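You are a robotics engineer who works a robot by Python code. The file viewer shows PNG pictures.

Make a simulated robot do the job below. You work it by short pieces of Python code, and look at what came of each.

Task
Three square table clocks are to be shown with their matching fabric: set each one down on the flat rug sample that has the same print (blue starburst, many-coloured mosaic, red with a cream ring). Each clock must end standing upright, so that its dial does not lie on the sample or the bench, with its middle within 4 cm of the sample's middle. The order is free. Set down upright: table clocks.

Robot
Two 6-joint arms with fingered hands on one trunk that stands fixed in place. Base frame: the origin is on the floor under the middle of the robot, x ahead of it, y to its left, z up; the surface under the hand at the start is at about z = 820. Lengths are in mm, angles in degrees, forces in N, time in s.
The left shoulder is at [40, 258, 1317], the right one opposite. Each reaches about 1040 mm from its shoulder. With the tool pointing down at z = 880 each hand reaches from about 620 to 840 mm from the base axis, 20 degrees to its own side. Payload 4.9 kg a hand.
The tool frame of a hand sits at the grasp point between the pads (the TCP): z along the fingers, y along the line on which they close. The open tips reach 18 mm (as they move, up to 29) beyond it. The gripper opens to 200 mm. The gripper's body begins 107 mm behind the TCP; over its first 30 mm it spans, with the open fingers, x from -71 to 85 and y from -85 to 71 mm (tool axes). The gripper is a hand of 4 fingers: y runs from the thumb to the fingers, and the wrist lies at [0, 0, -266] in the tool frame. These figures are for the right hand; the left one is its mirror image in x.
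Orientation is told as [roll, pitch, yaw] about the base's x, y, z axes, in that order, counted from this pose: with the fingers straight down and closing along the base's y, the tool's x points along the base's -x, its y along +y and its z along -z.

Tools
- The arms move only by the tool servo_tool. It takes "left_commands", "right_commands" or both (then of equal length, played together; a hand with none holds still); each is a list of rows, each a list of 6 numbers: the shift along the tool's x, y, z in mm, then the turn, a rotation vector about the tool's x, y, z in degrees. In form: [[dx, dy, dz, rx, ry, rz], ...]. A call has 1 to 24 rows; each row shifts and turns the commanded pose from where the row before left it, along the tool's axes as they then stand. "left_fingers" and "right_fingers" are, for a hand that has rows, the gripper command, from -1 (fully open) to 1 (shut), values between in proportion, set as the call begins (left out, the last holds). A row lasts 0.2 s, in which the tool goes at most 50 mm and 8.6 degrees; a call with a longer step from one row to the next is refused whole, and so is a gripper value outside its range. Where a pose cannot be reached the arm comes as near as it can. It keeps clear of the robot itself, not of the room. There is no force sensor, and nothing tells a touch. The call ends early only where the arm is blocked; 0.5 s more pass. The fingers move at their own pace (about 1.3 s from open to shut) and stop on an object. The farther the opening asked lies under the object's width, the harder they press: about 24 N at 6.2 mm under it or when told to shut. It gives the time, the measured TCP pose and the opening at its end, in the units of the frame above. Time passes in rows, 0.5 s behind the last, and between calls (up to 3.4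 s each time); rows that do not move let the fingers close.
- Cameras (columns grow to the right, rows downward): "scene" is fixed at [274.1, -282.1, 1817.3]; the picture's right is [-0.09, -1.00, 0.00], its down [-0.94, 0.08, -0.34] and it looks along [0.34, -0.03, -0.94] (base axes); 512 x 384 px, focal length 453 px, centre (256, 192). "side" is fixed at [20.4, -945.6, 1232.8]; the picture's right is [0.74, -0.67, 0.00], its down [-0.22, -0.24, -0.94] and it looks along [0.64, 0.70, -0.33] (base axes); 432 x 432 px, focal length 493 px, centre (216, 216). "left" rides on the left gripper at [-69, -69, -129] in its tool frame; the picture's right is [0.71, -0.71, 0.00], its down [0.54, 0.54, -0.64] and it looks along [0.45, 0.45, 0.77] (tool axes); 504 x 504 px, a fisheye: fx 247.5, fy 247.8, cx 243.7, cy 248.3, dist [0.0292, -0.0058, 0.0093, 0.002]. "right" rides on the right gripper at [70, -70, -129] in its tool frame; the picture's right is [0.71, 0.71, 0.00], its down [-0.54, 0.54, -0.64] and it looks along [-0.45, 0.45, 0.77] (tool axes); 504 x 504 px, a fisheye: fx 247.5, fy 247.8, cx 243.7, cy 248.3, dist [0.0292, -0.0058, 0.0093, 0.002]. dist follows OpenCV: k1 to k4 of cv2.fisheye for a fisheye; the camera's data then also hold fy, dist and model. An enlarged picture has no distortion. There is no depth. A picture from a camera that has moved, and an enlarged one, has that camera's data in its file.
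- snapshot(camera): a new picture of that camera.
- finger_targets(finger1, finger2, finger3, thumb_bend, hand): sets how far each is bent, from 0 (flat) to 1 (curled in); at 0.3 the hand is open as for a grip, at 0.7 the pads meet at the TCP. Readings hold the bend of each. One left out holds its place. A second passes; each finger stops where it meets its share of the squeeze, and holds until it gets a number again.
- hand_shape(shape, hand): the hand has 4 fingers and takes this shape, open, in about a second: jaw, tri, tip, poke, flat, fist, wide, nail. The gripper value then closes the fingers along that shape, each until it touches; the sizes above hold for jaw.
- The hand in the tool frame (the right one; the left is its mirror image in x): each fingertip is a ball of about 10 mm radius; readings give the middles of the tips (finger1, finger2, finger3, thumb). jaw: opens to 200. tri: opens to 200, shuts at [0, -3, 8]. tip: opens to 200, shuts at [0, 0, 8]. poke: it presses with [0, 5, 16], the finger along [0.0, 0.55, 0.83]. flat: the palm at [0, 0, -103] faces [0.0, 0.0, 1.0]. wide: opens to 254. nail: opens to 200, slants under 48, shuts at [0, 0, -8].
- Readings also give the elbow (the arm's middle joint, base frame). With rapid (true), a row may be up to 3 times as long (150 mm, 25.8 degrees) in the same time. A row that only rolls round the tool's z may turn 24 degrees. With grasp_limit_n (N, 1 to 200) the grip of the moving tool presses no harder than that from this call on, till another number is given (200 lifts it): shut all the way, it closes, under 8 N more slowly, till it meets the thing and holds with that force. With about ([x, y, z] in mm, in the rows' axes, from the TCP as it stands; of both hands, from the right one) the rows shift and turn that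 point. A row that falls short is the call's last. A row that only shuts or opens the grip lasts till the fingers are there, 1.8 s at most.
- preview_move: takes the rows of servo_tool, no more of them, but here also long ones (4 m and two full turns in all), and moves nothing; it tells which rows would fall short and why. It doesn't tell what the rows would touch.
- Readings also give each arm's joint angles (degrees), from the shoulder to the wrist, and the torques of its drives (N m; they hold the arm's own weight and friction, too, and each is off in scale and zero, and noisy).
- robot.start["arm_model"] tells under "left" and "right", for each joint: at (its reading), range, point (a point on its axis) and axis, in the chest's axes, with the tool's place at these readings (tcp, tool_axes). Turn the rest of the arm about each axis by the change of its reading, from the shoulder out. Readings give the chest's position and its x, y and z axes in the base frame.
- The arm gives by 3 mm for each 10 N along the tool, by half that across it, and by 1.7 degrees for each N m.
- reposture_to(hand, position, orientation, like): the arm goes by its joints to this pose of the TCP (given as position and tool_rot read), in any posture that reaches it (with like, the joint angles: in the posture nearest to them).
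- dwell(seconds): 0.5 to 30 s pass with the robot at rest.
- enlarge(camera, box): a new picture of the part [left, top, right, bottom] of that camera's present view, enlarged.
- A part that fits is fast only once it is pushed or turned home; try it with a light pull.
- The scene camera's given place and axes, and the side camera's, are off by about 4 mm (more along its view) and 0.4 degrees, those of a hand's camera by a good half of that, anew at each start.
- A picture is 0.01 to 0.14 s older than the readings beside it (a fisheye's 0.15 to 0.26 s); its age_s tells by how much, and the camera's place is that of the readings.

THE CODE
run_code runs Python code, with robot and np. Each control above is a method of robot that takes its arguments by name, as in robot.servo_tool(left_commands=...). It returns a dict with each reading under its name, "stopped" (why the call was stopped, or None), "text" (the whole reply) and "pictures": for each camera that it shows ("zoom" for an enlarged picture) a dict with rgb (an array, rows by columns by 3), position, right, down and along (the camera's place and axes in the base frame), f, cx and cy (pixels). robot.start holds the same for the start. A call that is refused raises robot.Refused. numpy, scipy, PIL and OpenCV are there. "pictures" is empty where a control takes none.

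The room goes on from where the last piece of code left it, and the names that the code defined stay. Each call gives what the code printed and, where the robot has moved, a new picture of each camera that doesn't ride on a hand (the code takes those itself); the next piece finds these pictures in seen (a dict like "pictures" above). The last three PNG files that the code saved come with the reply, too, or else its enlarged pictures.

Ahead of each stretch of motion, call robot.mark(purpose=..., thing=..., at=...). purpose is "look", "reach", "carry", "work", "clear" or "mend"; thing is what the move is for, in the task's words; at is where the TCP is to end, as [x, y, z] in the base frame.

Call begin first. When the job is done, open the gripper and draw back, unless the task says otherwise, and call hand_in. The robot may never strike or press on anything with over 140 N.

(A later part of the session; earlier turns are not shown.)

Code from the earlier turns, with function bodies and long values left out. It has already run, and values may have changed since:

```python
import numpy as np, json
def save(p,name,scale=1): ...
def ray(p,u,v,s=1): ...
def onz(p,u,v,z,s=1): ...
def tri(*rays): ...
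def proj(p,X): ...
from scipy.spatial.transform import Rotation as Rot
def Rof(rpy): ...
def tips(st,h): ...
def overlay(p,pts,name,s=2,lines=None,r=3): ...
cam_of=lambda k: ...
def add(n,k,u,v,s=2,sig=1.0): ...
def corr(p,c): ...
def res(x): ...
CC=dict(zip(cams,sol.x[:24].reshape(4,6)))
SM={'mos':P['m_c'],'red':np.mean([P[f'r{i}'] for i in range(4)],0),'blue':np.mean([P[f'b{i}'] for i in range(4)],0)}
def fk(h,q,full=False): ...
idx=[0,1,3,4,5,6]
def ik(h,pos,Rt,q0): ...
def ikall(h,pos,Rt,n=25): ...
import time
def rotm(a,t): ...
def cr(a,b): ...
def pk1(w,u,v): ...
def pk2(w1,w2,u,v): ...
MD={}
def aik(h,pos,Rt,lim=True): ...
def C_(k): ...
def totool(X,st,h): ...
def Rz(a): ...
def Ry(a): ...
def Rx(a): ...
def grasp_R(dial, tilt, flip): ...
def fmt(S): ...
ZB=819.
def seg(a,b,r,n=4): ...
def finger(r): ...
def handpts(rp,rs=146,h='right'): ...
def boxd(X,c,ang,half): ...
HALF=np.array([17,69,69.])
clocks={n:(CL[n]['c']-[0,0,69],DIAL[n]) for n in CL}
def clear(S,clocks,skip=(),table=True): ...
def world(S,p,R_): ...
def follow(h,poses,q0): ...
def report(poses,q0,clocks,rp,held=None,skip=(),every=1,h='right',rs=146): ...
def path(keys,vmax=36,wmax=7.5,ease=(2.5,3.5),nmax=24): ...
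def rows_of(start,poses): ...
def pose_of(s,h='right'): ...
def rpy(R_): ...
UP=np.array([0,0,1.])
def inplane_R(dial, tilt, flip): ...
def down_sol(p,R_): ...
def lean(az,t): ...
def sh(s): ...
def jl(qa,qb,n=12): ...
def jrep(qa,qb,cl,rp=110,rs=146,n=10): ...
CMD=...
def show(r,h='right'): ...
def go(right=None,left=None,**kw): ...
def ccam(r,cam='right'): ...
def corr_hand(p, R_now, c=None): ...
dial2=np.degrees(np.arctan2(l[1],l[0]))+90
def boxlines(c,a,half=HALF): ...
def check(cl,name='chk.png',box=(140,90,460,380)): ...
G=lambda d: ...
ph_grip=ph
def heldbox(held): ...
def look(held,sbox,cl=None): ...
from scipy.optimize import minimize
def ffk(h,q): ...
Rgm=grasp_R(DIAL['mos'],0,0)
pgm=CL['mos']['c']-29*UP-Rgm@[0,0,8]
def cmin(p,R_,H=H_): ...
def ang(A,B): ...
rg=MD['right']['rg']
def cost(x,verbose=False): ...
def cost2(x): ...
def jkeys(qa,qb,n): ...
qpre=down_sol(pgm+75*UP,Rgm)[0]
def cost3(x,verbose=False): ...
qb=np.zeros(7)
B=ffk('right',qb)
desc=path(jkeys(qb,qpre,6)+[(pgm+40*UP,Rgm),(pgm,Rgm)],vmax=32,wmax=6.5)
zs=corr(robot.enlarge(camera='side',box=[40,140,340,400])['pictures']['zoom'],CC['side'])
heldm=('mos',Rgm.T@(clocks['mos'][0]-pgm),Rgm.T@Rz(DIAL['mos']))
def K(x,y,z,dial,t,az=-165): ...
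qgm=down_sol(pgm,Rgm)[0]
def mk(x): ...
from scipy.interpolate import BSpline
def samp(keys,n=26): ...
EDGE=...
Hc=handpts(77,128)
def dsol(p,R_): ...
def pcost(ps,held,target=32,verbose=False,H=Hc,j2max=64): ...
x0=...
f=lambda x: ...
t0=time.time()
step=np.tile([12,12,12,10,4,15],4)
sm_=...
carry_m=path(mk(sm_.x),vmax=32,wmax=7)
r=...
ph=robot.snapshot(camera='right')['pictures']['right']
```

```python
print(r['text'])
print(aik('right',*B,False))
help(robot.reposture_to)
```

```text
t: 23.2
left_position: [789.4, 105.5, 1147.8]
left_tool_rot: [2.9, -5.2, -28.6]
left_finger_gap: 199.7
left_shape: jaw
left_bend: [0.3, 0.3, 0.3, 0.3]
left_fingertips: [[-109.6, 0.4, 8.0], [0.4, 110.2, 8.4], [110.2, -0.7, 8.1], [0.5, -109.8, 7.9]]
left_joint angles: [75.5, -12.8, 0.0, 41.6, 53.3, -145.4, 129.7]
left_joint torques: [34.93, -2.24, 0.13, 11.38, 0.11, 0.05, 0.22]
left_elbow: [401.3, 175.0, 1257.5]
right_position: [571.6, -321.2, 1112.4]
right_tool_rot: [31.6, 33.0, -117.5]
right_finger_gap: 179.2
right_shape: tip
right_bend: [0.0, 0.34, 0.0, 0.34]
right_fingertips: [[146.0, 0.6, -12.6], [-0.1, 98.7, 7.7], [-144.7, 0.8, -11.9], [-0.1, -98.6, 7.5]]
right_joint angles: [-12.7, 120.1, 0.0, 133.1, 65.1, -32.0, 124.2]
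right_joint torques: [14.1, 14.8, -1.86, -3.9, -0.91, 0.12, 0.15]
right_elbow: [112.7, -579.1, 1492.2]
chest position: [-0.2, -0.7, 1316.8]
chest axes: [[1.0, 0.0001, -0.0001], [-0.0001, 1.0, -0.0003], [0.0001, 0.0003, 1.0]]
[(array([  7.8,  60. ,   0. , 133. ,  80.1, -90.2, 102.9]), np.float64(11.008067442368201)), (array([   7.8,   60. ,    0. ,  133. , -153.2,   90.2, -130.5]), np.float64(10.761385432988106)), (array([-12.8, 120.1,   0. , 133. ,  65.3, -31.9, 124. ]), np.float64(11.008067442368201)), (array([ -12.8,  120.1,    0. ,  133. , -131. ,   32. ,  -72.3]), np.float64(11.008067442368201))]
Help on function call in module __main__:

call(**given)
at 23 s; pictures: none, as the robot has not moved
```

```python
qn=np.array(r['right_joint angles'])
def cost4(x,verbose=False):
    qb=np.zeros(7);qb[idx]=x
    ps=jkeys(qn,qb,11);a,b=ps[0][0],ps[-1][0];p2=jkeys(qb,qpre,7);al=ps+p2[1:]
    L=sum(np.hypot(np.linalg.norm(al[i+1][0]-al[i][0]),3*ang(al[i][1],al[i+1][1])) for i in range(len(al)-1))
    dev=max(np.linalg.norm(p-a-np.clip((p-a)@(b-a)/((b-a)@(b-a)),0,1)*(b-a)) for p,_ in ps)
    cm=min(cmin(*s) for s in ps);c2=min(cmin(*s) for s in p2[:-1]);sink=min(a[2],b[2])-min(p[2] for p,_ in ps)
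    mg=np.minimum(qb-rg[:,0],rg[:,1]-qb)[idx].min()
    oth=[m for q,m in aik('right',*ps[-1],False) if np.abs(q-qb).max()>5]
    pen=20*max(0,60-cm)+20*max(0,40-c2)+5*max(0,dev-120)+10*max(0,sink-20)+30*max(0,11-mg)+30*max(0,max(oth+[-99])+4)+30*max(0,qb[1]-29)
    if verbose: print('L',L,'dev',dev,'clear',cm,c2,'sink',sink,'mg',mg,'others',np.round(oth),'\n',qb,b,rpy(ps[-1][1]))
    return L+pen
best=None
for x0 in [np.array([12,28,132,85,-135,95.]),np.array([10,28,130,60,-120,110.])]:
    s_=minimize(cost4,x0,method='Nelder-Mead',options=dict(maxfev=900,adaptive=True,initial_simplex=np.vstack([x0,x0+8*np.eye(6)])));print(s_.fun);cost4(s_.x,True)
    if best is None or s_.fun<best.fun: best=s_
qb2=np.zeros(7);qb2[idx]=best.x;B2=ffk('right',qb2);jrep(qn,qb2,clocks,97,144)
desc=path(jkeys(qb2,qpre,6)+[(pgm+40*UP,Rgm),(pgm,Rgm)],vmax=32,wmax=6.5)
q=report(desc,qb2,clocks,97,rs=144)
```

```text
439.46865165469114
L 439.4681024617537 dev 53.4371198263106 clear 69.735170512612 39.99997254035313 sink 0.0 mg 11.19868107193119 others [-7. -6. -4.] 
 [  16.6   29.     0.   132.8   74.  -121.1  105. ] [ 589.8 -287.  1122.6] [  32.9   32.8 -120. ]
431.37841364423934
L 430.54426120848535 dev 53.76411483423835 clear 60.004569714573165 39.99949321097635 sink 9.300887724515633 mg 10.972532778157301 others [-5. -4. -4.] 
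 [  16.1   29.     0.   133.    82.3 -129.   111.5] [ 566.6 -279.8 1101.7] [  25.9   30.6 -122.9]
0.0 [ 572. -321. 1113.] z [0.68, 0.17, -0.71] dev 0 red:70
0.1 [ 576. -343. 1117.] z [0.71, 0.12, -0.7] dev 23 red:78
0.2 [ 577. -360. 1117.] z [0.72, 0.08, -0.69] dev 39 red:84
0.3 [ 576. -371. 1114.] z [0.72, 0.05, -0.69] dev 50 red:86
0.4 [ 574. -375. 1109.] z [0.71, 0.03, -0.7] dev 54 red:85
0.5 [ 572. -373. 1103.] z [0.7, 0.02, -0.72] dev 52 mos:78
0.6 [ 569. -364. 1098.] z [0.68, 0.03, -0.73] dev 45 mos:70
0.7 [ 567. -349. 1094.] z [0.66, 0.05, -0.75] dev 34 mos:63
0.8 [ 566. -330. 1093.] z [0.64, 0.08, -0.76] dev 22 red:60
0.9 [ 566. -306. 1095.] z [0.63, 0.11, -0.77] dev 14 red:61
1.0 [ 567. -280. 1102.] z [0.62, 0.15, -0.77] dev 0 red:68
 0 [ 563 -282 1098] q[  16   30  133   83 -130  112] m11 hand red:67 mos:77
 1 [ 552 -289 1087] q[  15   32  133   87 -131  115] m11 hand mos:65 red:66
 2 [ 534 -300 1070] q[  14   36  133   93 -133  118] m11 hand mos:51 blue:66
 3 [ 515 -312 1054] q[  12   41  132   98 -135  122] m12 hand mos:44 blue:58
 4 [ 494 -325 1041] q[  11   45  132  104 -137  125] m12 hand mos:41 blue:58
 5 [ 473 -338 1030] q[   9   49  131  110 -139  129] m13 hand mos:53 red:61
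 6 [ 452 -351 1022] q[   8   53  131  115 -141  132] m13 hand red:48 mos:50
 7 [ 430 -365 1016] q[   6   57  131  121 -143  136] m13 hand mos:39 red:43
 8 [ 409 -378 1005] q[   4   60  130  124 -143  138] m14 hand mos:34 red:49
 9 [ 402 -382  975] q[   0   58  129  119 -141  135] m15 hand mos:18 red:47
10 [ 402 -382  953] q[  -2   55  129  115 -140  132] m15 hand mos:16 red:45
11 [ 402 -382  940] q[  -3   54  128  112 -140  130] m16 hand mos:15 red:45
12 [ 402 -382  936] q[  -3   53  128  111 -140  130] m16 hand mos:13 red:45
at 23 s; pictures: none, as the robot has not moved
```

```python
qb2=np.array([16.6,29.,0,132.8,75.,-122.,106.]);B2=ffk('right',qb2);cost4(qb2[idx],True)
robot.mark(purpose='reach',thing='mosaic table clock',at=pgm.round().tolist())
r=robot.reposture_to(hand='right',position=[float(v) for v in B2[0]],orientation=[float(v) for v in rpy(B2[1])],like=[float(v) for v in qb2])
CMD['right']=B2;show(r)
desc=path(jkeys(qb2,qpre,6)+[(pgm+40*UP,Rgm),(pgm,Rgm)],vmax=32,wmax=6.5)
q=report(desc,r['right_joint angles'],clocks,97,rs=144)
check(clocks)
zs=corr(robot.enlarge(camera='side',box=[40,140,340,400])['pictures']['zoom'],CC['side'])
overlay(zs,np.array(list(SM.values())),'s.png',lines=sum([boxlines(*v) for v in clocks.values()],[]))
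print(robot.preview_move(right_commands=rows_of(CMD['right'],desc))['text']);print(pgm+np.array(r['right_fingertips'])@Rgm.T)
print(robot.preview_move(right_commands=rows_of(CMD['right'],desc[1::2]+desc[-1:]+carry_m[1::2]+carry_m[-1:]))['text'])
```

```text
L 438.2069154840873 dev 53.273818815745834 clear 67.57828819041893 39.97421039583073 sink 1.632577921093798 mg 11.199999999999989 others [-7. -7. -4.] 
 [  16.6   29.     0.   132.8   75.  -122.   106. ] [ 587.3 -285.9 1120.2] [  31.9   32.8 -120.6]
Traceback (most recent call last):
  File "code43", line 4, in <module>
    r=robot.reposture_to(hand='right',position=[float(v) for v in B2[0]],orientation=[float(v) for v in rpy(B2[1])],like=[float(v) for v in qb2])
Refused: it found no way there; nothing moved
at 23 s; pictures: scene, side
```

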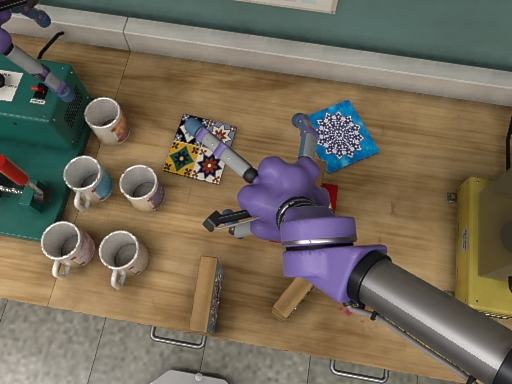

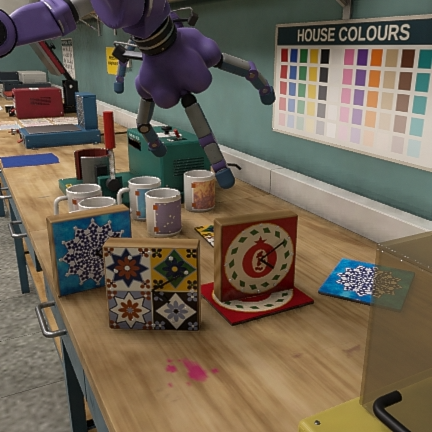

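```python
def prev(pose):
    t=robot.preview_move(right_commands=rows_of(CMD['right'],[pose]))['text'];return t.split('\n')[0]
print('B2',prev(B2))
for name,q in [('a',[25,25,0,120,75,-125,106]),('b',[30,20,0,100,70,-125,100]),('c',[45,10,0,80,60,-125,100]),('d',[5,20,0,132,75,-122,106]),('e',[16,25,0,125,60,-100,106])]:
    ps=ffk('right',np.array(q,float));print(name,ps[0],rpy(ps[1]),prev(ps))
for i in (8,10,12,14,16): print(i,carry_m[i][0],prev(carry_m[i]))
```

```text
B2 right hand would fall short: row 1 (row 1: joint 2, 6 at its end (1 is at the shoulder); short by 6.0 mm and 1.0 degrees; another posture of the arm reaches the last pose)
a [ 645.9 -313.1 1116.3] [  25.8   32.9 -128.2] right hand would fall short: row 1 (row 1: joint 2 at its end (1 is at the shoulder); short by 26.0 mm and 3.0 degrees; another posture of the arm reaches the last pose)
b [ 697.5 -346.7 1026.4] [  14.7   25.4 -136.8] right hand would fall short: row 1 (row 1: joint 2 at its end (1 is at the shoulder); short by 86.0 mm and 11.0 degrees; another posture of the arm reaches the last pose)
c [ 778.  -310.4 1043.4] [   9.2   24.1 -143.3] right hand would fall short: row 1 (row 1: joint 2 at its end (1 is at the shoulder); short by 164.0 mm and 20.0 degrees; another posture of the arm reaches the last pose)
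d [ 537.8 -233.7 1008.4] [  13.8   33.1 -129.2] right hand would fall short: row 1 (row 1: joint 6 at its end (1 is at the shoulder); short by 67.0 mm and 7.0 degrees; another posture of the arm reaches the last pose)
e [ 655.5 -286.  1114.4] [  25.8   49.  -135.3] right hand would fall short: row 1 (row 1: joint 6 at its end (1 is at the shoulder); short by 55.0 mm and 13.0 degrees; another posture of the arm reaches the last pose)
8 [ 511.3 -302.9 1028. ] every row is in reach
10 [ 571.1 -285.3 1027.8] right hand would fall short: row 1 (row 1: joint 2 at its end (1 is at the shoulder); short by 41.0 mm and 15.0 degrees; another posture of the arm reaches the last pose)
12 [ 630.5 -264.2 1023.5] right hand would fall short: row 1 (row 1: joint 2 at its end (1 is at the shoulder); short by 81.0 mm and 23.0 degrees; another posture of the arm reaches the last pose)
14 [ 687.8 -240.8 1018. ] right hand would fall short: row 1 (row 1: joint 2 at its end (1 is at the shoulder); short by 131.0 mm and 28.0 degrees; another posture of the arm reaches the last pose)
16 [ 739.2 -213.8 1007.3] right hand would fall short: row 1 (row 1: joint 2 at its end (1 is at the shoulder); short by 188.0 mm and 34.0 degrees; another posture of the arm reaches the last pose)
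at 23 s; pictures: scene, side
```

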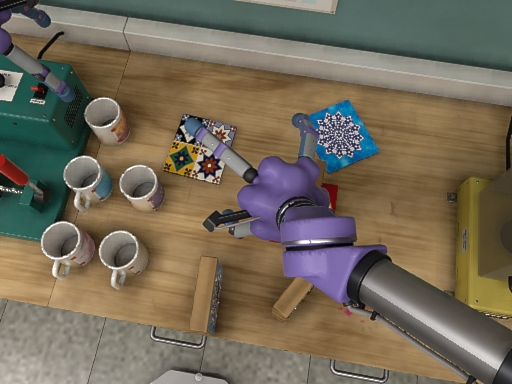

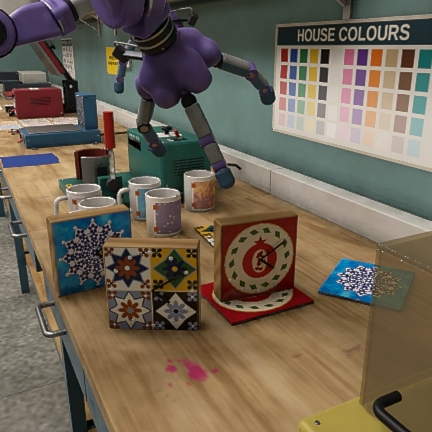

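```python
cands=[]
for q in [[16.6,29,0,132.8,75,-122,106],[24,29,0,131,78,-122,106],[24,28,0,126,76,-128,108],[28,28,0,120,76,-130,108],[32,28,0,122,80,-128,108],[34,28,0,110,76,-130,105],[40,27,0,100,74,-130,105]]:
    q=np.array(q,float);print('-----');cost4(q[idx],True);print(prev(ffk('right',q)));cands.append(q)
print(fk('right',cands[0],True)[2][3],fk('right',qb,True)[2][3])
```

```text
-----
L 438.2069154840873 dev 53.273818815745834 clear 67.57828819041893 39.97421039583073 sink 1.632577921093798 mg 11.199999999999989 others [-7. -7. -4.] 
 [  16.6   29.     0.   132.8   75.  -122.   106. ] [ 587.3 -285.9 1120.2] [  31.9   32.8 -120.6]
right hand would fall short: row 1 (row 1: joint 2, 6 at its end (1 is at the shoulder); short by 6.0 mm and 1.0 degrees; another posture of the arm reaches the last pose)
-----
L 518.8397420391834 dev 67.16709692857376 clear 69.95157362750231 46.64259895873021 sink 0.0 mg 13.0 others [-10.  -6.  -4.] 
 [  24.   29.    0.  131.   78. -122.  106.] [ 609.9 -279.8 1179.6] [  36.    36.7 -116.7]
right hand would fall short: row 1 (row 1: joint 2 at its end (1 is at the shoulder); short by 12.0 mm and 1.0 degrees; another posture of the arm reaches the last pose)
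-----
L 508.8894548506918 dev 87.31911959925873 clear 69.95157362750231 40.691286565452685 sink 0.0 mg 18.0 others [-1. -5. -5.] 
 [  24.   28.    0.  126.   76. -128.  108.] [ 622.2 -321.  1141.4] [  31.8   30.8 -124.9]
right hand would fall short: row 1 (row 1: joint 2 at its end (1 is at the shoulder); short by 11.0 mm and 2.0 degrees; another posture of the arm reaches the last pose)
-----
L 568.0537358673416 dev 93.66582773830456 clear 69.95157362750231 41.50971385184225 sink 0.0 mg 24.0 others [ 2. -5. -5.] 
 [  28.   28.    0.  120.   76. -130.  108.] [ 646.  -348.9 1143.4] [  30.2   29.1 -128.4]
right hand would fall short: row 1 (row 1: joint 2 at its end (1 is at the shoulder); short by 19.0 mm and 3.0 degrees; another posture of the arm reaches the last pose)
-----
L 608.4367645709929 dev 99.9573145761127 clear 69.95157362750231 48.65821786516948 sink 0.0 mg 22.0 others [-5. -5. -5.] 
 [  32.   28.    0.  122.   80. -128.  108.] [ 649.2 -317.6 1198.3] [  33.2   35.1 -122.4]
right hand would fall short: row 1 (row 1: joint 2 at its end (1 is at the shoulder); short by 25.0 mm and 1.0 degrees; another posture of the arm reaches the last pose)
-----
L 679.8836968687996 dev 111.98271674898946 clear 69.95157362750231 44.26319026890353 sink 0.0 mg 34.0 others [ 2. -5. -5.] 
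 [  34.   28.    0.  110.   76. -130.  105.] [ 683.1 -382.8 1145.8] [  27.4   27.7 -131.5]
right hand would fall short: row 1 (row 1: joint 2 at its end (1 is at the shoulder); short by 33.0 mm and 4.0 degrees; another posture of the arm reaches the last pose)
-----
L 805.6558814691797 dev 136.916323750477 clear 69.95157362750231 47.26465874659368 sink 0.0 mg 34.0 others [ 3. -6. -6.] 
 [  40.   27.    0.  100.   74. -130.  105.] [ 716.8 -414.1 1147.9] [  23.5   27.5 -137.9]
right hand would fall short: row 1 (row 1: joint 2 at its end (1 is at the shoulder); short by 55.0 mm and 6.0 degrees; another posture of the arm reaches the last pose)
[ 164.6 -439.  1013.6] [  97.9 -581.3 1136.6]
at 23 s; pictures: scene, side
```

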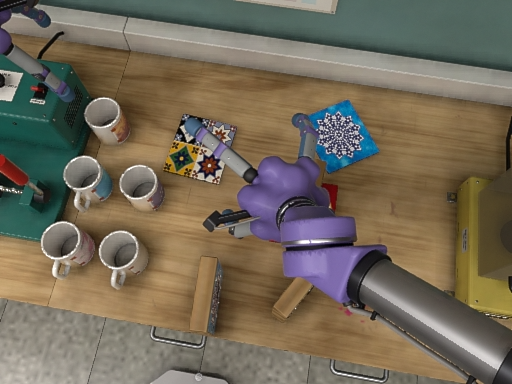

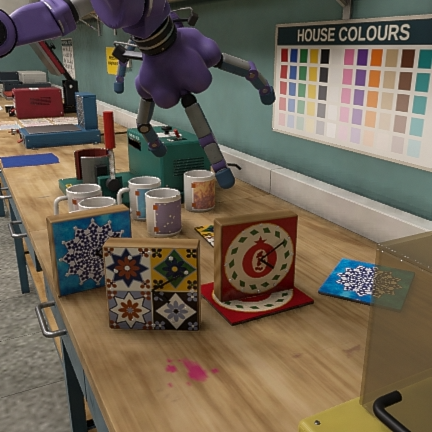

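```python
robot.mark(purpose='reach',thing='mosaic table clock',at=pgm.round().tolist())
done=None
for i,uselike in [(0,False),(1,True),(2,True),(4,True),(3,True)]:
    q_=cands[i];Bc=ffk('right',q_);kw=dict(like=[float(v) for v in q_]) if uselike else {}
    try:
        r=robot.reposture_to(hand='right',position=[float(v) for v in Bc[0]],orientation=[float(v) for v in rpy(Bc[1])],**kw)
        CMD['right']=Bc;done=i;show(r);break
    except robot.Refused as e: print(i,uselike,e)
print(done)
```

```text
0 False it found no way there; nothing moved
1 True it found no way there; nothing moved
2 True it found no way there; nothing moved
4 True it found no way there; nothing moved
3 True it found no way there; nothing moved
None
at 23 s; pictures: scene, side
```

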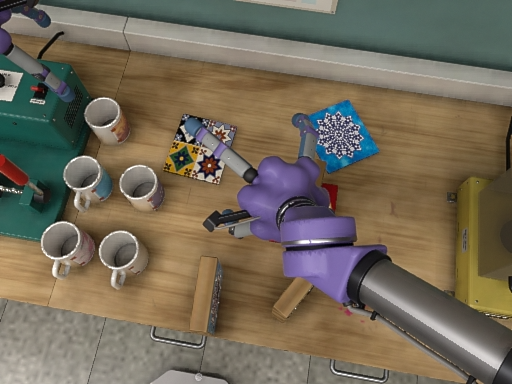

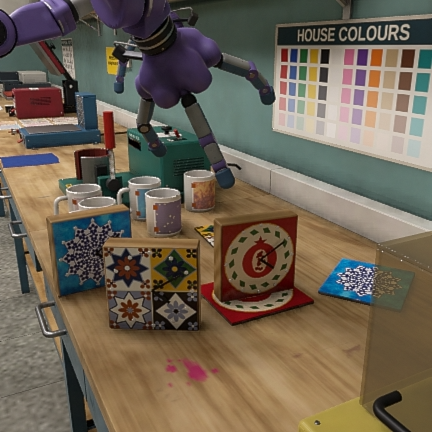

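```python
print(ffk('right',qn)[0],r['right_position'])
Bnow=CMD['right']
def jac(q):
    p,R_=ffk('right',q);J=[]
    for i in idx:
        d=np.zeros(7);d[i]=.01;p2,R2=ffk('right',q+d);J.append(np.r_[p2-p,np.degrees(Rot.from_matrix(R2@R_.T).as_rotvec())*5]/.01)
    return np.array(J).T
q_now=[s[0] for s in aik('right',*Bnow) if s[0][1]>90 and s[0][5]<0][0]
qm=q_now+(qpre-q_now)*(q_now[1]-90)/(q_now[1]-qpre[1]);print(q_now,qm,qpre)
u,s,vt=np.linalg.svd(jac(qm));print(s,vt[-1].round(2).tolist(),u[:,-1].round(2).tolist())
v=(qpre-q_now)[idx];print(v,v@vt[-1]/np.linalg.norm(v))
jrep(q_now,qpre,clocks,97,144)
test=[ffk('right',np.array([20,22,0,122,85,-145,100.]))]
for n in (8,12,16):
  for over in (0,1,2,4):
    ps=[]
    for t in np.linspace(0,1,n+1)[1:]:
        q=q_now+(qpre-q_now)*t;p,R_=ffk('right',q);ps.append((p-np.array([0,over,0])*np.exp(-((q[1]-88)/10)**2),R_))
    print(n,over,robot.preview_move(right_commands=rows_of(Bnow,ps+[carry_m[6],carry_m[9],carry_m[12]]))['text'].split('\n')[0])
```

```text
[ 571.6 -321.6 1112.6] [571.6, -321.2, 1112.4]
[-12.8 120.1   0.  133.   65.3 -31.9 124. ] [ -4.   90.    0.  131.6  97.6 -90.  132.3] [   4.2   61.8    0.   130.3  127.8 -144.6  140.1]
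[13.2 10.1  8.4  3.3  2.3  0. ] [-0.24, 0.63, 0.0, -0.03, 0.73, -0.09] [-0.6, -0.45, 0.04, 0.39, -0.51, 0.18]
[  17.   -58.3   -2.7   62.5 -112.6   16.1] -0.882660422641359
0.0 [ 572. -322. 1112.] z [0.68, 0.17, -0.72] dev 0 red:69
0.1 [ 565. -354. 1102.] z [0.66, 0.08, -0.75] dev 28 red:77
0.2 [ 551. -379. 1089.] z [0.6, 0.01, -0.8] dev 47 mos:67
0.3 [ 531. -396. 1073.] z [0.53, -0.04, -0.85] dev 57 mos:63
0.4 [ 508. -407. 1058.] z [0.44, -0.07, -0.89] dev 59 mos:73
0.5 [ 483. -410. 1044.] z [0.35, -0.07, -0.94] dev 54 mos:66
0.6 [ 459. -409. 1033.] z [0.25, -0.06, -0.97] dev 44 mos:49
0.7 [ 437. -405. 1024.] z [0.16, -0.05, -0.99] dev 33 mos:38
0.8 [ 419. -398. 1018.] z [0.09, -0.03, -1.0] dev 21 mos:34
0.9 [ 407. -391. 1014.] z [0.03, -0.01, -1.0] dev 10 mos:37
1.0 [ 402. -382. 1011.] z [0.0, 0.0, -1.0] dev 0 mos:42
8 0 every row is in reach
8 1 every row is in reach
8 2 every row is in reach
8 4 every row is in reach
12 0 every row is in reach
12 1 right hand would fall short: row 14, 15 (row 14: joint 2 at its end (1 is at the shoulder); short by 44.0 mm and 6.0 degrees; another posture of the arm reaches the last pose)
12 2 every row is in reach
12 4 every row is in reach
16 0 every row is in reach
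16 1 every row is in reach
16 2 every row is in reach
16 4 right hand would fall short: row 8, 9 (row 8: the arm can't take that pose from this posture; short by 10.0 mm and 2.0 degrees; another posture of the arm reaches the last pose)
at 23 s; pictures: scene, side
```

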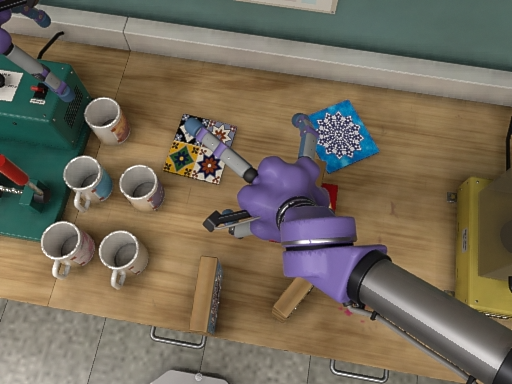

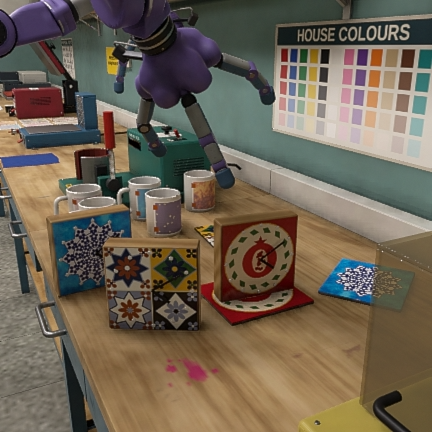

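```python
def jspline(ctrl,n):
    m=len(ctrl);deg=min(3,m-1)
    return BSpline(np.r_[[0]*deg,np.linspace(0,1,m-deg+1),[1]*deg],np.array(ctrl),deg)(np.linspace(0,1,n))
def full(x):
    q=np.zeros(7);q[idx]=x;return q
qend=down_sol(pgm+62*UP,Rgm)[0]
def cost5(x,verbose=False):
    Q=jspline([q_now]+[full(c) for c in x.reshape(-1,6)]+[qend],22);ps=[ffk('right',q) for q in Q]
    L=sum(np.hypot(np.linalg.norm(ps[i+1][0]-ps[i][0]),3*ang(ps[i][1],ps[i+1][1])) for i in range(21))
    dQ=np.diff(Q,axis=0);Lj=np.linalg.norm(dQ,axis=1).sum();sm=np.sum(np.diff(dQ,axis=0)**2)
    cl=np.array([cmin(*s) for s in ps]);want=np.interp(np.arange(22),[0,17,21],[45,38,28]);pen=8*np.maximum(0,want-cl).sum()
    rat=[]
    for J2 in (98,90,82):
        i=int(np.argmin(np.abs((Q[:-1,1]+Q[1:,1])/2-J2)));n=np.linalg.svd(jac((Q[i]+Q[i+1])/2))[2][-1];v=dQ[i][idx]
        vp=v-(v@n)*n;ra=vp[1]/min(v[1],-1e-3);rat.append(ra);pen+=400*max(0,(0.4 if J2==90 else 0.25)-ra)
    pen+=30*np.maximum(0,dQ[:,1]).sum()+10*np.maximum(0,9-np.minimum(Q-rg[:,0],rg[:,1]-Q)[:,idx]).sum()
    if verbose: print('L',L,'Lj',Lj,'clear',cl.round(),'ratio',np.round(rat,2).tolist(),'pen',pen)
    return L+0.5*Lj+0.3*sm+pen
x0=np.array([[-4,116,131,100,-60,130],[4,100,131,125,-105,142],[-3,80,131,125,-105,140]],float).ravel()
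t0=time.time();s5=minimize(cost5,x0,method='Nelder-Mead',options=dict(maxfev=3000,adaptive=True,initial_simplex=np.vstack([x0,x0+6*np.eye(18)])));print(time.time()-t0,s5.fun)
cost5(s5.x,True)
Q=jspline([q_now]+[full(c) for c in s5.x.reshape(-1,6)]+[qend],16)
for q in Q:
    p,R_=ffk('right',q);print(q[idx],p,rpy(R_),'wrist',p+R_@MD['right']['off'])
```

```text
44.61236310005188 392.2534167317847
L 301.735858545023 Lj 155.9314610823099 clear [69. 77. 75. 78. 87. 99. 97. 91. 87. 84. 81. 79. 75. 71. 67. 62. 57. 52. 47. 40. 34. 33.] ratio [0.25, 0.41, 0.25] pen 0.0
[-12.8 120.1 133.   65.3 -31.9 124. ] [ 571.8 -322.1 1111.9] [  31.4   33.  -117.7] wrist [ 391.5 -367.  1301.8]
[-10.5 119.7 134.1  78.5 -40.4 121.6] [ 547.1 -335.4 1103.3] [  25.6   28.9 -125.8] wrist [ 386.4 -362.2 1313.2]
[ -8.4 118.1 134.8  89.5 -49.6 120.8] [ 519.6 -348.1 1094.5] [  20.3   24.1 -132.6] wrist [ 382.8 -360.7 1321.9]
[ -6.5 115.7 135.   98.6 -59.1 121.3] [ 491.9 -358.9 1087. ] [  15.8   19.3 -137.9] wrist [ 380.7 -361.7 1328.3]
[ -4.9 112.6 134.9 105.8 -68.4 122.5] [ 466.4 -367.8 1081. ] [  12.1   14.6 -141.6] wrist [ 380.2 -364.6 1332.3]
[ -3.6 109.  134.6 111.4 -77.2 124.1] [ 445.  -375.2 1076.2] [   9.3   10.6 -143.8] wrist [ 380.9 -368.9 1334. ]
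[ -2.5 105.2 134.1 115.4 -85.  125.6] [ 429.  -381.4 1071.8] [   7.1    7.3 -144.8] wrist [ 382.5 -374.  1333.3]
[ -1.8 101.2 133.4 118.  -91.6 126.5] [ 418.5 -386.  1066.7] [   5.4    5.1 -144.8] wrist [ 384.9 -379.2 1330.2]
[ -1.4  97.5 132.7 119.4 -96.5 126.4] [ 413.2 -388.3 1060.5] [   3.9    4.  -143.8] wrist [ 387.6 -384.2 1325. ]
[ -1.3  93.8 132.1 119.7 -99.9 125.5] [ 411.5 -388.2 1053. ] [   2.7    3.7 -142.3] wrist [ 390.2 -388.7 1317.9]
[  -1.3   90.   131.4  119.5 -102.8  124.3] [ 411.4 -386.9 1044.3] [   1.6    3.9 -140.6] wrist [ 392.7 -392.6 1309.3]
[  -1.2   85.9  130.9  119.2 -106.2  123.6] [ 411.2 -385.1 1034.7] [   0.6    4.1 -139.1] wrist [ 394.8 -395.3 1299.7]
[  -0.9   81.1  130.4  119.1 -111.   123.9] [ 409.4 -383.4 1024.5] [  -0.3    4.  -137.9] wrist [ 396.6 -396.6 1289.5]
[  -0.3   75.5  130.1  119.7 -118.1  126. ] [ 405.6 -382.1 1014.2] [  -1.     3.2 -136.9] wrist [ 398.1 -395.6 1279.5]
[   0.8   68.8  129.9  121.4 -128.5  130.5] [ 401.3 -381.6 1004.8] [  -1.2    1.7 -136.1] wrist [ 399.6 -391.2 1270.4]
[   2.6   60.6  130.   124.7 -143.2  138.1] [ 401.6 -382.3  997.9] [   0.   -0. -135.] wrist [ 401.5 -382.3 1263.6]
at 23 s; pictures: none, as the robot has not moved
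```

```python
def jtime(ctrl,vmax=30,wmax=6.5,jmax=9,ease=(2.5,2.5)):
    Q=jspline(ctrl,300);ps=[ffk('right',q) for q in Q]
    d=np.array([[np.linalg.norm(ps[i+1][0]-ps[i][0])/vmax,ang(ps[i][1],ps[i+1][1])/wmax,np.abs(Q[i+1]-Q[i]).max()/jmax] for i in range(299)])
    s=np.r_[0,np.cumsum((d**4).sum(1)**.25)];L=s[-1]
    for N in range(2,60):
        k=np.arange(N)+.5;w=np.minimum(1,np.minimum(k/ease[0],(N-k)/ease[1]))
        if w.sum()>=L:break
    ss=np.cumsum(w)/w.sum()*L
    return np.array([np.interp(ss,s,Q[:,j]) for j in range(7)]).T
ctrl=[q_now]+[full(c) for c in s5.x.reshape(-1,6)]+[qend]
def mkrows(Q,over):
    ps=[]
    for q in Q:
        p,R_=ffk('right',q);ps.append((p-np.array([0,over,0])*np.exp(-((q[1]-89)/13)**2),R_))
    return ps
for jm in (8,10,12):
    Q=jtime(ctrl,jmax=jm);print(jm,len(Q),Q[:,1].round())
    for over in (-3,-2,-1,-.5,0,.5,1,2,3):
        ps=mkrows(Q,over)
        print('   ',over,robot.preview_move(right_commands=rows_of(Bnow,ps+[carry_m[5],carry_m[7],carry_m[9],carry_m[11]]))['text'].split('\n')[0][:150])
```

```text
8 19 [120. 120. 120. 119. 118. 116. 114. 112. 109. 105. 100.  94.  86.  79.  73.  68.  64.  61.  61.]
    -3 right hand would fall short: row 22, 23 (row 22: joint 2 at its end (1 is at the shoulder); short by 39.0 mm and 5.0 degrees; another posture of the a
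    -2 right hand would fall short: row 22, 23 (row 22: joint 2 at its end (1 is at the shoulder); short by 39.0 mm and 5.0 degrees; another posture of the a
    -1 every row is in reach
    -0.5 every row is in reach
    0 every row is in reach
    0.5 every row is in reach
    1 every row is in reach
    2 every row is in reach
    3 every row is in reach
10 17 [120. 120. 120. 119. 117. 115. 113. 110. 106. 101.  93.  85.  77.  70.  65.  62.  61.]
    -3 right hand would fall short: row 20, 21 (row 20: joint 2 at its end (1 is at the shoulder); short by 39.0 mm and 5.0 degrees; another posture of the a
    -2 right hand would fall short: row 20, 21 (row 20: joint 2 at its end (1 is at the shoulder); short by 38.0 mm and 5.0 degrees; another posture of the a
    -1 every row is in reach
    -0.5 every row is in reach
    0 every row is in reach
    0.5 every row is in reach
    1 every row is in reach
    2 every row is in reach
    3 every row is in reach
12 16 [120. 120. 120. 119. 117. 115. 113. 109. 105.  98.  90.  80.  72.  65.  62.  61.]
    -3 right hand would fall short: row 19, 20 (row 19: joint 2 at its end (1 is at the shoulder); short by 38.0 mm and 5.0 degrees; another posture of the a
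    -2 right hand would fall short: row 19, 20 (row 19: joint 2 at its end (1 is at the shoulder); short by 37.0 mm and 5.0 degrees; another posture of the a
    -1 every row is in reach
    -0.5 every row is in reach
    0 every row is in reach
    0.5 every row is in reach
    1 every row is in reach
    2 every row is in reach
    3 every row is in reach
at 23 s; pictures: scene, side
```

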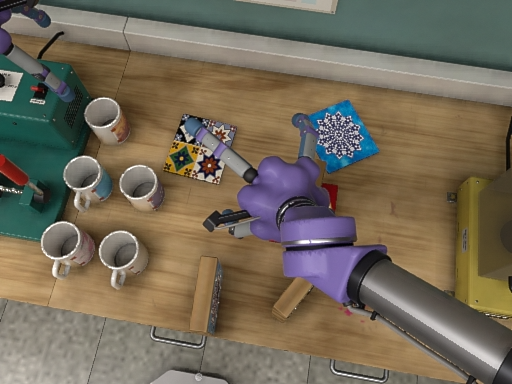

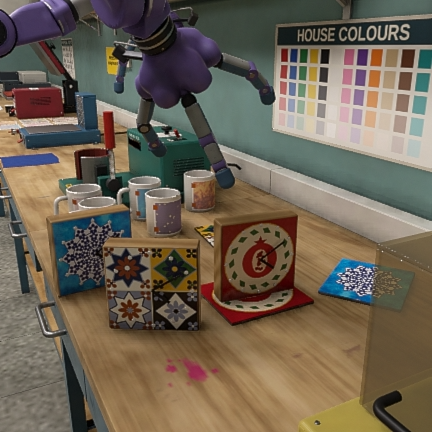

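```python
Rg_red=grasp_R(dial2,38,0)
L=[np.array([[x,y,z] for z in np.linspace(0,1000,30)]) for x,y in[(40,-700),(40,-560),(-30,-630),(150,-450)]]
L+=[np.array([[40+80*np.cos(a),-630+80*np.sin(a),z] for a in np.linspace(0,6.3,20)]) for z in (0,400,700)]
overlay(corr_hand(ph_grip,Rg_red),[[40,-633,0]],'h.png',lines=L)
p=seen['side'];overlay(corr(p,CC['side']),[[165,-439,1013],[170,-258,965]],'s.png')
```

```text
at 23 s; pictures: h.png, s.png
```

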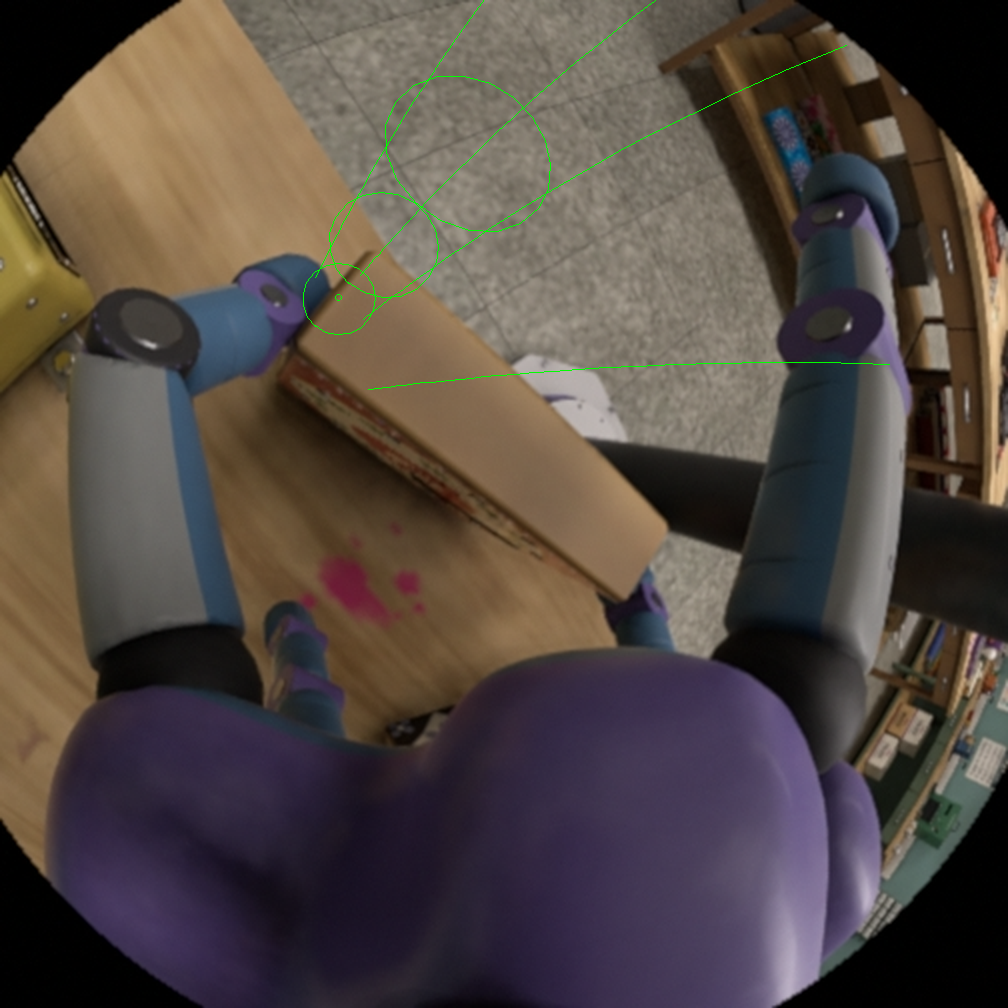

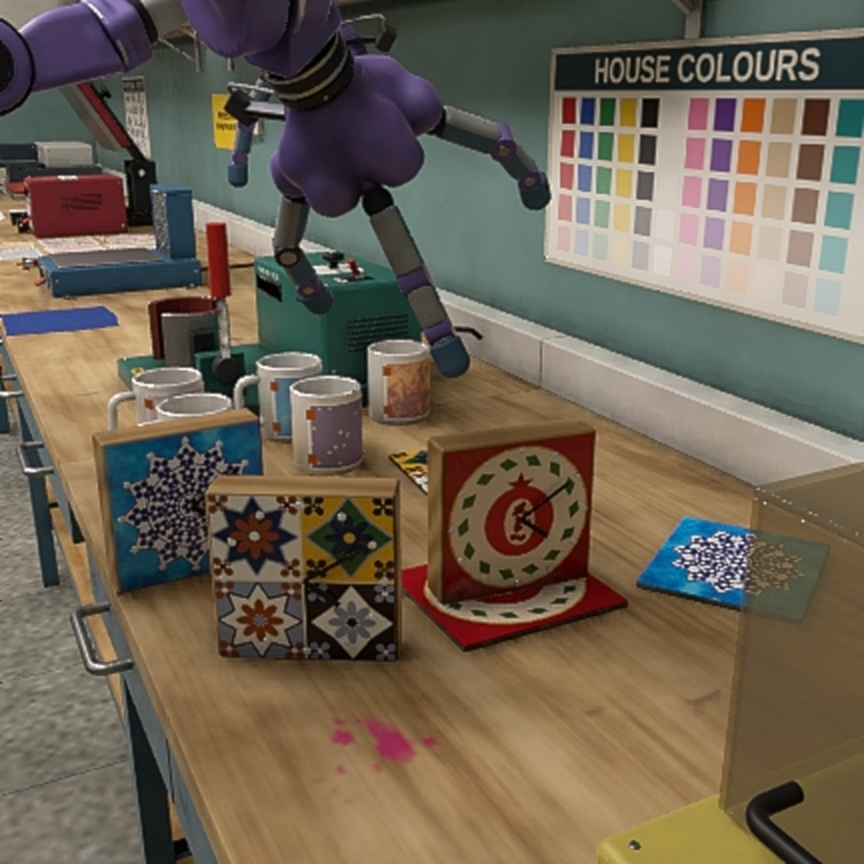

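```python
Q=jtime(ctrl,jmax=8);ps=mkrows(Q,1.0);ps[-1]=(pgm+62*UP,Rgm)
robot.mark(purpose='reach',thing='mosaic table clock',at=pgm.round().tolist())
r=go(ps);print(r['right_elbow'])
check(clocks)
ph,zs=look(None,[40,140,340,400],clocks)
```

```text
stopped None t 27.5
   position [400.9, -382.8, 997.7]
   tool_rot [-0.1, 0.1, -135.0]
   finger_gap 179.2
   shape tip
   bend [0.0, 0.34, 0.0, 0.34]
   fingertips [[146.0, 0.6, -12.6], [-0.1, 98.7, 7.7], [-144.7, 0.8, -11.9], [-0.1, -98.6, 7.5]]
   joint angles [-19.3, 118.9, 0.0, 130.0, 117.7, -66.7, 105.5]
   joint torques [13.3, 15.33, -2.24, -2.46, -0.3, -0.14, 0.06]
   cmd [ 401.6 -382.3  997.9] [   0.    0. -135.]
[130.8, -585.9, 1476.1]
at 28 s; pictures: scene, side, chk.png, h.png, s.png
```

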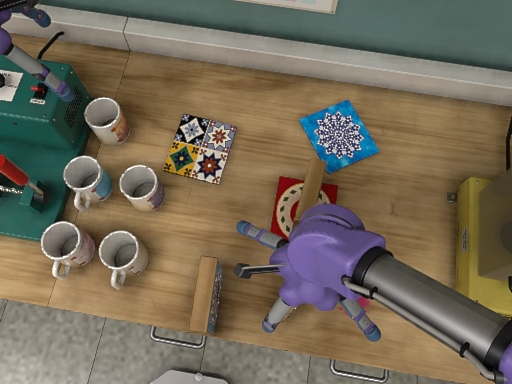

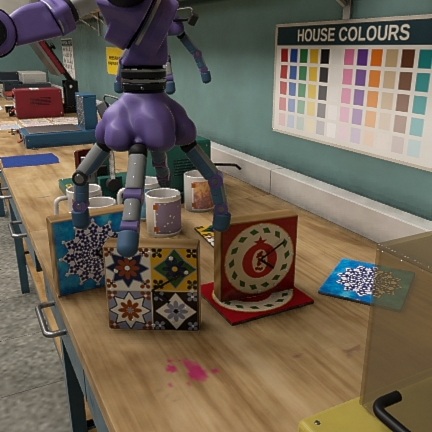

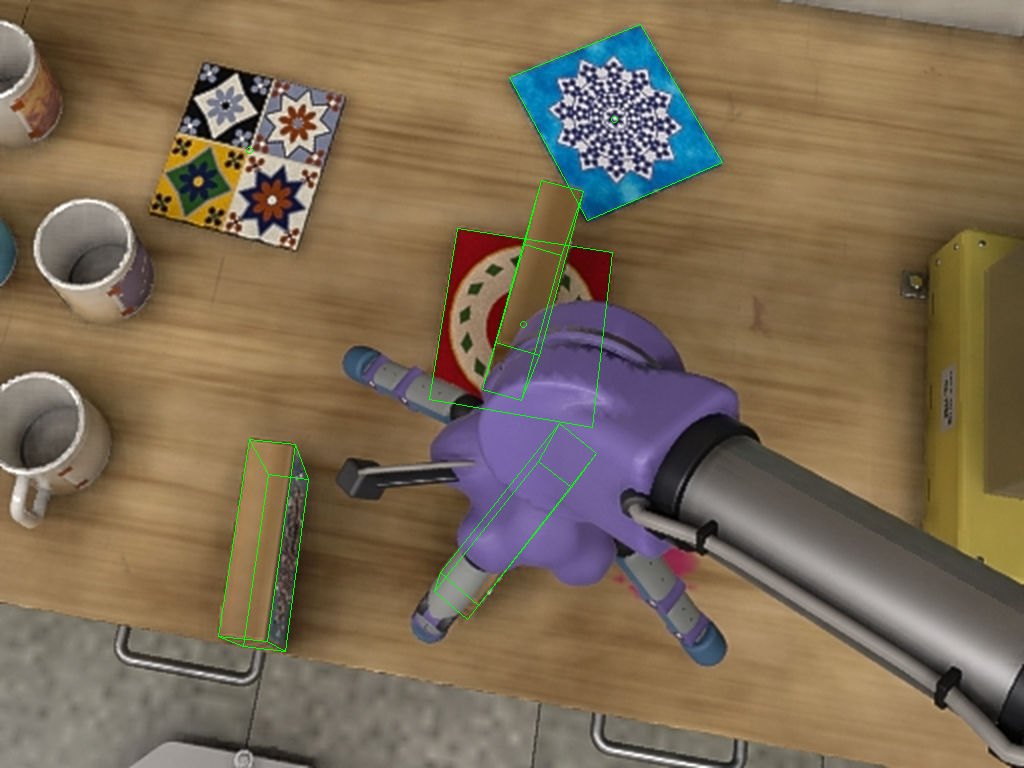

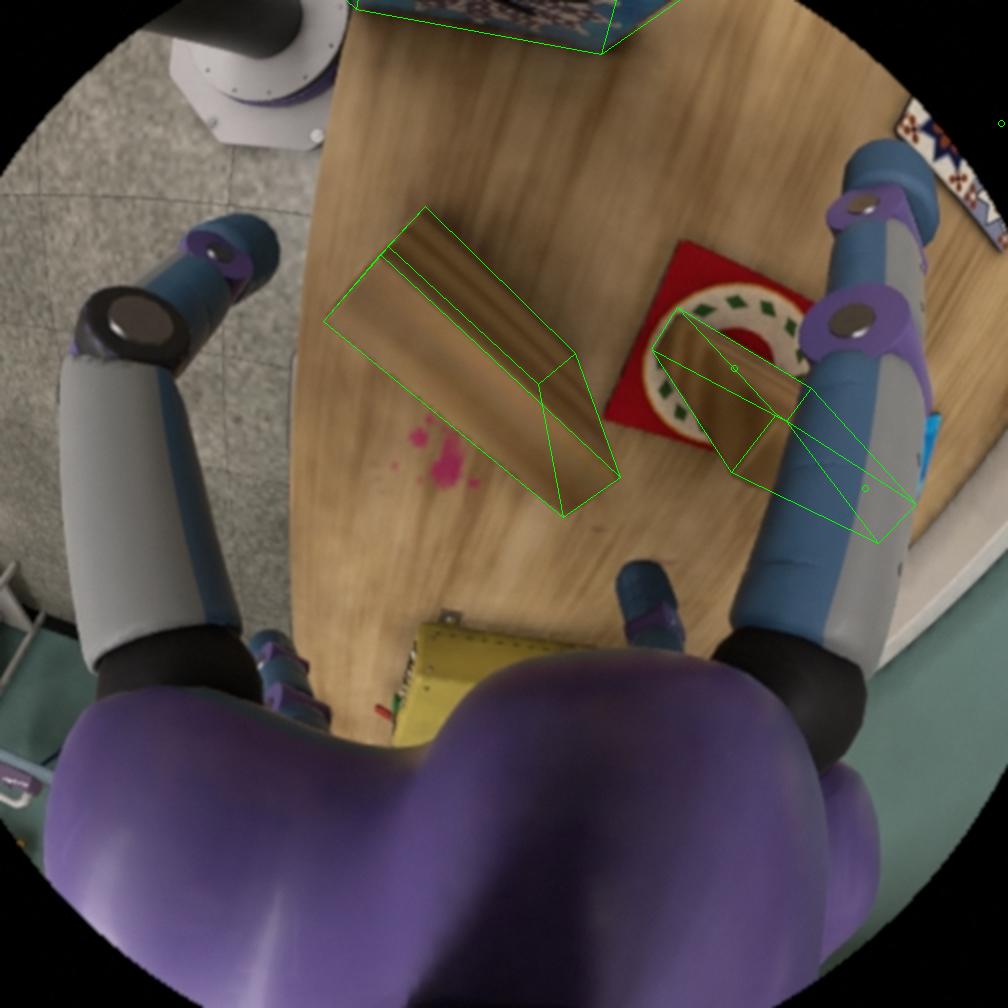

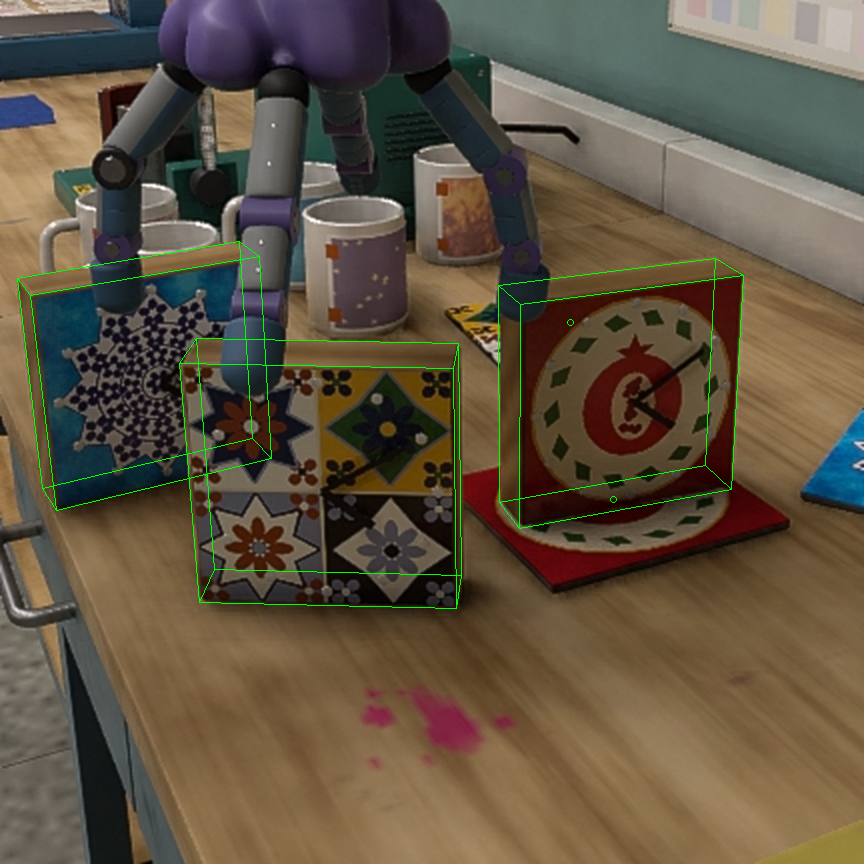

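```python
ps_failed=ps;q_fail0=q_now.copy()
def wjac(q):
    m=MD['right'];Rm=np.eye(3);t=np.zeros(3);d=np.radians(q-m['at']);A=[];Pp=[]
    for i,pt in ((0,m['S']),(1,m['S']),(3,m['E']),(4,m['W']),(5,m['W']),(6,m['W'])):
        A.append(Rm@m['ax'][i]);Pp.append(Rm@pt+t);Ri=rotm(m['ax'][i],d[i]);t=t+Rm@(pt-Ri@pt);Rm=Rm@Ri
    Rt=Rm@m['Rt'];p=Rm@m['W']+t-Rt@m['off']
    return p,Rt,np.array([np.r_[cr(a,(p-c)/1000),a] for a,c in zip(A,Pp)]).T
# pose on the fold above the mosaic clock
for z in (62,40,20,0):
    for t in np.arange(0,12,.1):
        if not aik('right',pgm+z*UP,lean(-90,t)@Rgm,False): break
    S=[s for s in aik('right',pgm+z*UP,lean(-90,t-.1)@Rgm,False) if s[0][5]<0];qf=(S[0][0]+S[1][0])/2
    p,R_,J=wjac(qf);u,s,vt=np.linalg.svd(J);Jp=np.linalg.pinv(J,rcond=0.02)
    print(z,'lean',round(t,1),qf[idx],'sv',s.round(3).tolist(),'null',vt[-1].round(2).tolist());print('    dJ2 per 10mm xyz',np.degrees(Jp[1,:3]*.01).round(2).tolist(),'per deg rxyz',Jp[1,3:].round(2).tolist())
print(r['text'])
```

```text
62 lean 6.2 [ -8.6  90.  128.2 118.2 -95.1 111.6] sv [1.691, 1.45, 1.244, 0.269, 0.238, 0.0] null [0.24, -0.58, 0.0, 0.0, -0.72, 0.3]
    dJ2 per 10mm xyz [-0.07, 0.16, 1.03] per deg rxyz [-0.55, 0.47, -0.12]
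40 lean 7.6 [-12.1  90.  127.2 115.5 -90.4 108.3] sv [1.7, 1.434, 1.26, 0.268, 0.237, 0.0] null [0.25, -0.59, -0.0, -0.02, -0.72, 0.28]
    dJ2 per 10mm xyz [-0.02, 0.17, 1.0] per deg rxyz [-0.55, 0.48, -0.1]
20 lean 9.4 [-15.3  90.  125.8 113.6 -85.7 104.7] sv [1.71, 1.418, 1.275, 0.269, 0.234, 0.0] null [-0.26, 0.59, 0.0, 0.05, 0.71, -0.26]
    dJ2 per 10mm xyz [0.04, 0.18, 0.98] per deg rxyz [-0.56, 0.48, -0.08]
0 lean 11.8 [-18.5  90.  124.  112.7 -80.7 100.2] sv [1.72, 1.4, 1.291, 0.274, 0.229, 0.0] null [-0.28, 0.59, 0.0, 0.08, 0.71, -0.25]
    dJ2 per 10mm xyz [0.09, 0.18, 0.94] per deg rxyz [-0.57, 0.49, -0.05]
t: 27.5
left_position: [789.4, 105.1, 1148.2]
left_tool_rot: [2.9, -5.3, -28.6]
left_finger_gap: 199.7
left_shape: jaw
left_bend: [0.3, 0.3, 0.3, 0.3]
left_fingertips: [[-109.6, 0.4, 8.0], [0.4, 110.2, 8.4], [110.2, -0.7, 8.1], [0.5, -109.8, 7.9]]
left_joint angles: [75.5, -12.8, 0.0, 41.6, 53.3, -145.4, 129.7]
left_joint torques: [33.41, -2.48, -0.87, 11.28, 0.0, 0.17, 0.19]
left_elbow: [400.9, 177.1, 1260.6]
right_position: [400.9, -382.8, 997.7]
right_tool_rot: [-0.1, 0.1, -135.0]
right_finger_gap: 179.2
right_shape: tip
right_bend: [0.0, 0.34, 0.0, 0.34]
right_fingertips: [[146.0, 0.6, -12.6], [-0.1, 98.7, 7.7], [-144.7, 0.8, -11.9], [-0.1, -98.6, 7.5]]
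right_joint angles: [-19.3, 118.9, 0.0, 130.0, 117.7, -66.7, 105.5]
right_joint torques: [13.3, 15.33, -2.24, -2.46, -0.3, -0.14, 0.06]
right_elbow: [130.8, -585.9, 1476.1]
right joints allow a turn about the tool's z of: [60.0, -270.0]
chest position: [-0.2, -0.8, 1316.8]
chest axes: [[1.0, 0.0, -0.0001], [0.0, 1.0, -0.0002], [0.0001, 0.0002, 1.0]]
at 28 s; pictures: none, as the robot has not moved
```

```python
cur=CMD['right']
def side_of(ps):
    t=robot.preview_move(right_commands=rows_of(cur,ps+[carry_m[8],carry_m[11]]))['text'].split('\n')[0]
    if t.startswith('every'): return 'DOWN'
    if f'row {len(ps)+2}' in t and 'joint 2' in t and f'short: row {len(ps)+2}' in t: return 'up'
    return t[28:120]
Rf=lean(-90,6.2)@Rgm;pf=cur[0]
for over in (0.5,2,4):
  for dwell in (0,3,8):
    out=[]
    for dz in (4,0,-2,-5,-10):
        ps=[(pf,lean(-90,3.5)@Rgm),(pf,lean(-90,5.5)@Rgm),(pf-[0,over,0],Rf)]+[(pf-[0,over,0],Rf)]*dwell
        ps+=[(pf+[0,-over+y,dz*(i+1)],Rf) for i,y in enumerate((over+1,over+5,over+12,over+25))]
        out.append(side_of(ps))
    print(over,dwell,out)
```

```text
0.5 0 ['DOWN', 'DOWN', 'DOWN', 'DOWN', 'DOWN']
0.5 3 ['DOWN', 'DOWN', 'DOWN', 'DOWN', 'DOWN']
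0.5 8 ['DOWN', 'up', 'DOWN', 'DOWN', 'DOWN']
2 0 ['DOWN', 'DOWN', 'DOWN', 'DOWN', 'DOWN']
2 3 ['DOWN', 'DOWN', 'DOWN', 'DOWN', 'DOWN']
2 8 ['DOWN', 'DOWN', 'DOWN', 'DOWN', 'DOWN']
4 0 ['DOWN', 'DOWN', 'DOWN', 'DOWN', 'DOWN']
4 3 ['DOWN', 'DOWN', 'DOWN', 'DOWN', 'DOWN']
4 8 ['DOWN', 'DOWN', 'DOWN', 'DOWN', 'DOWN']
at 28 s; pictures: scene, side
```

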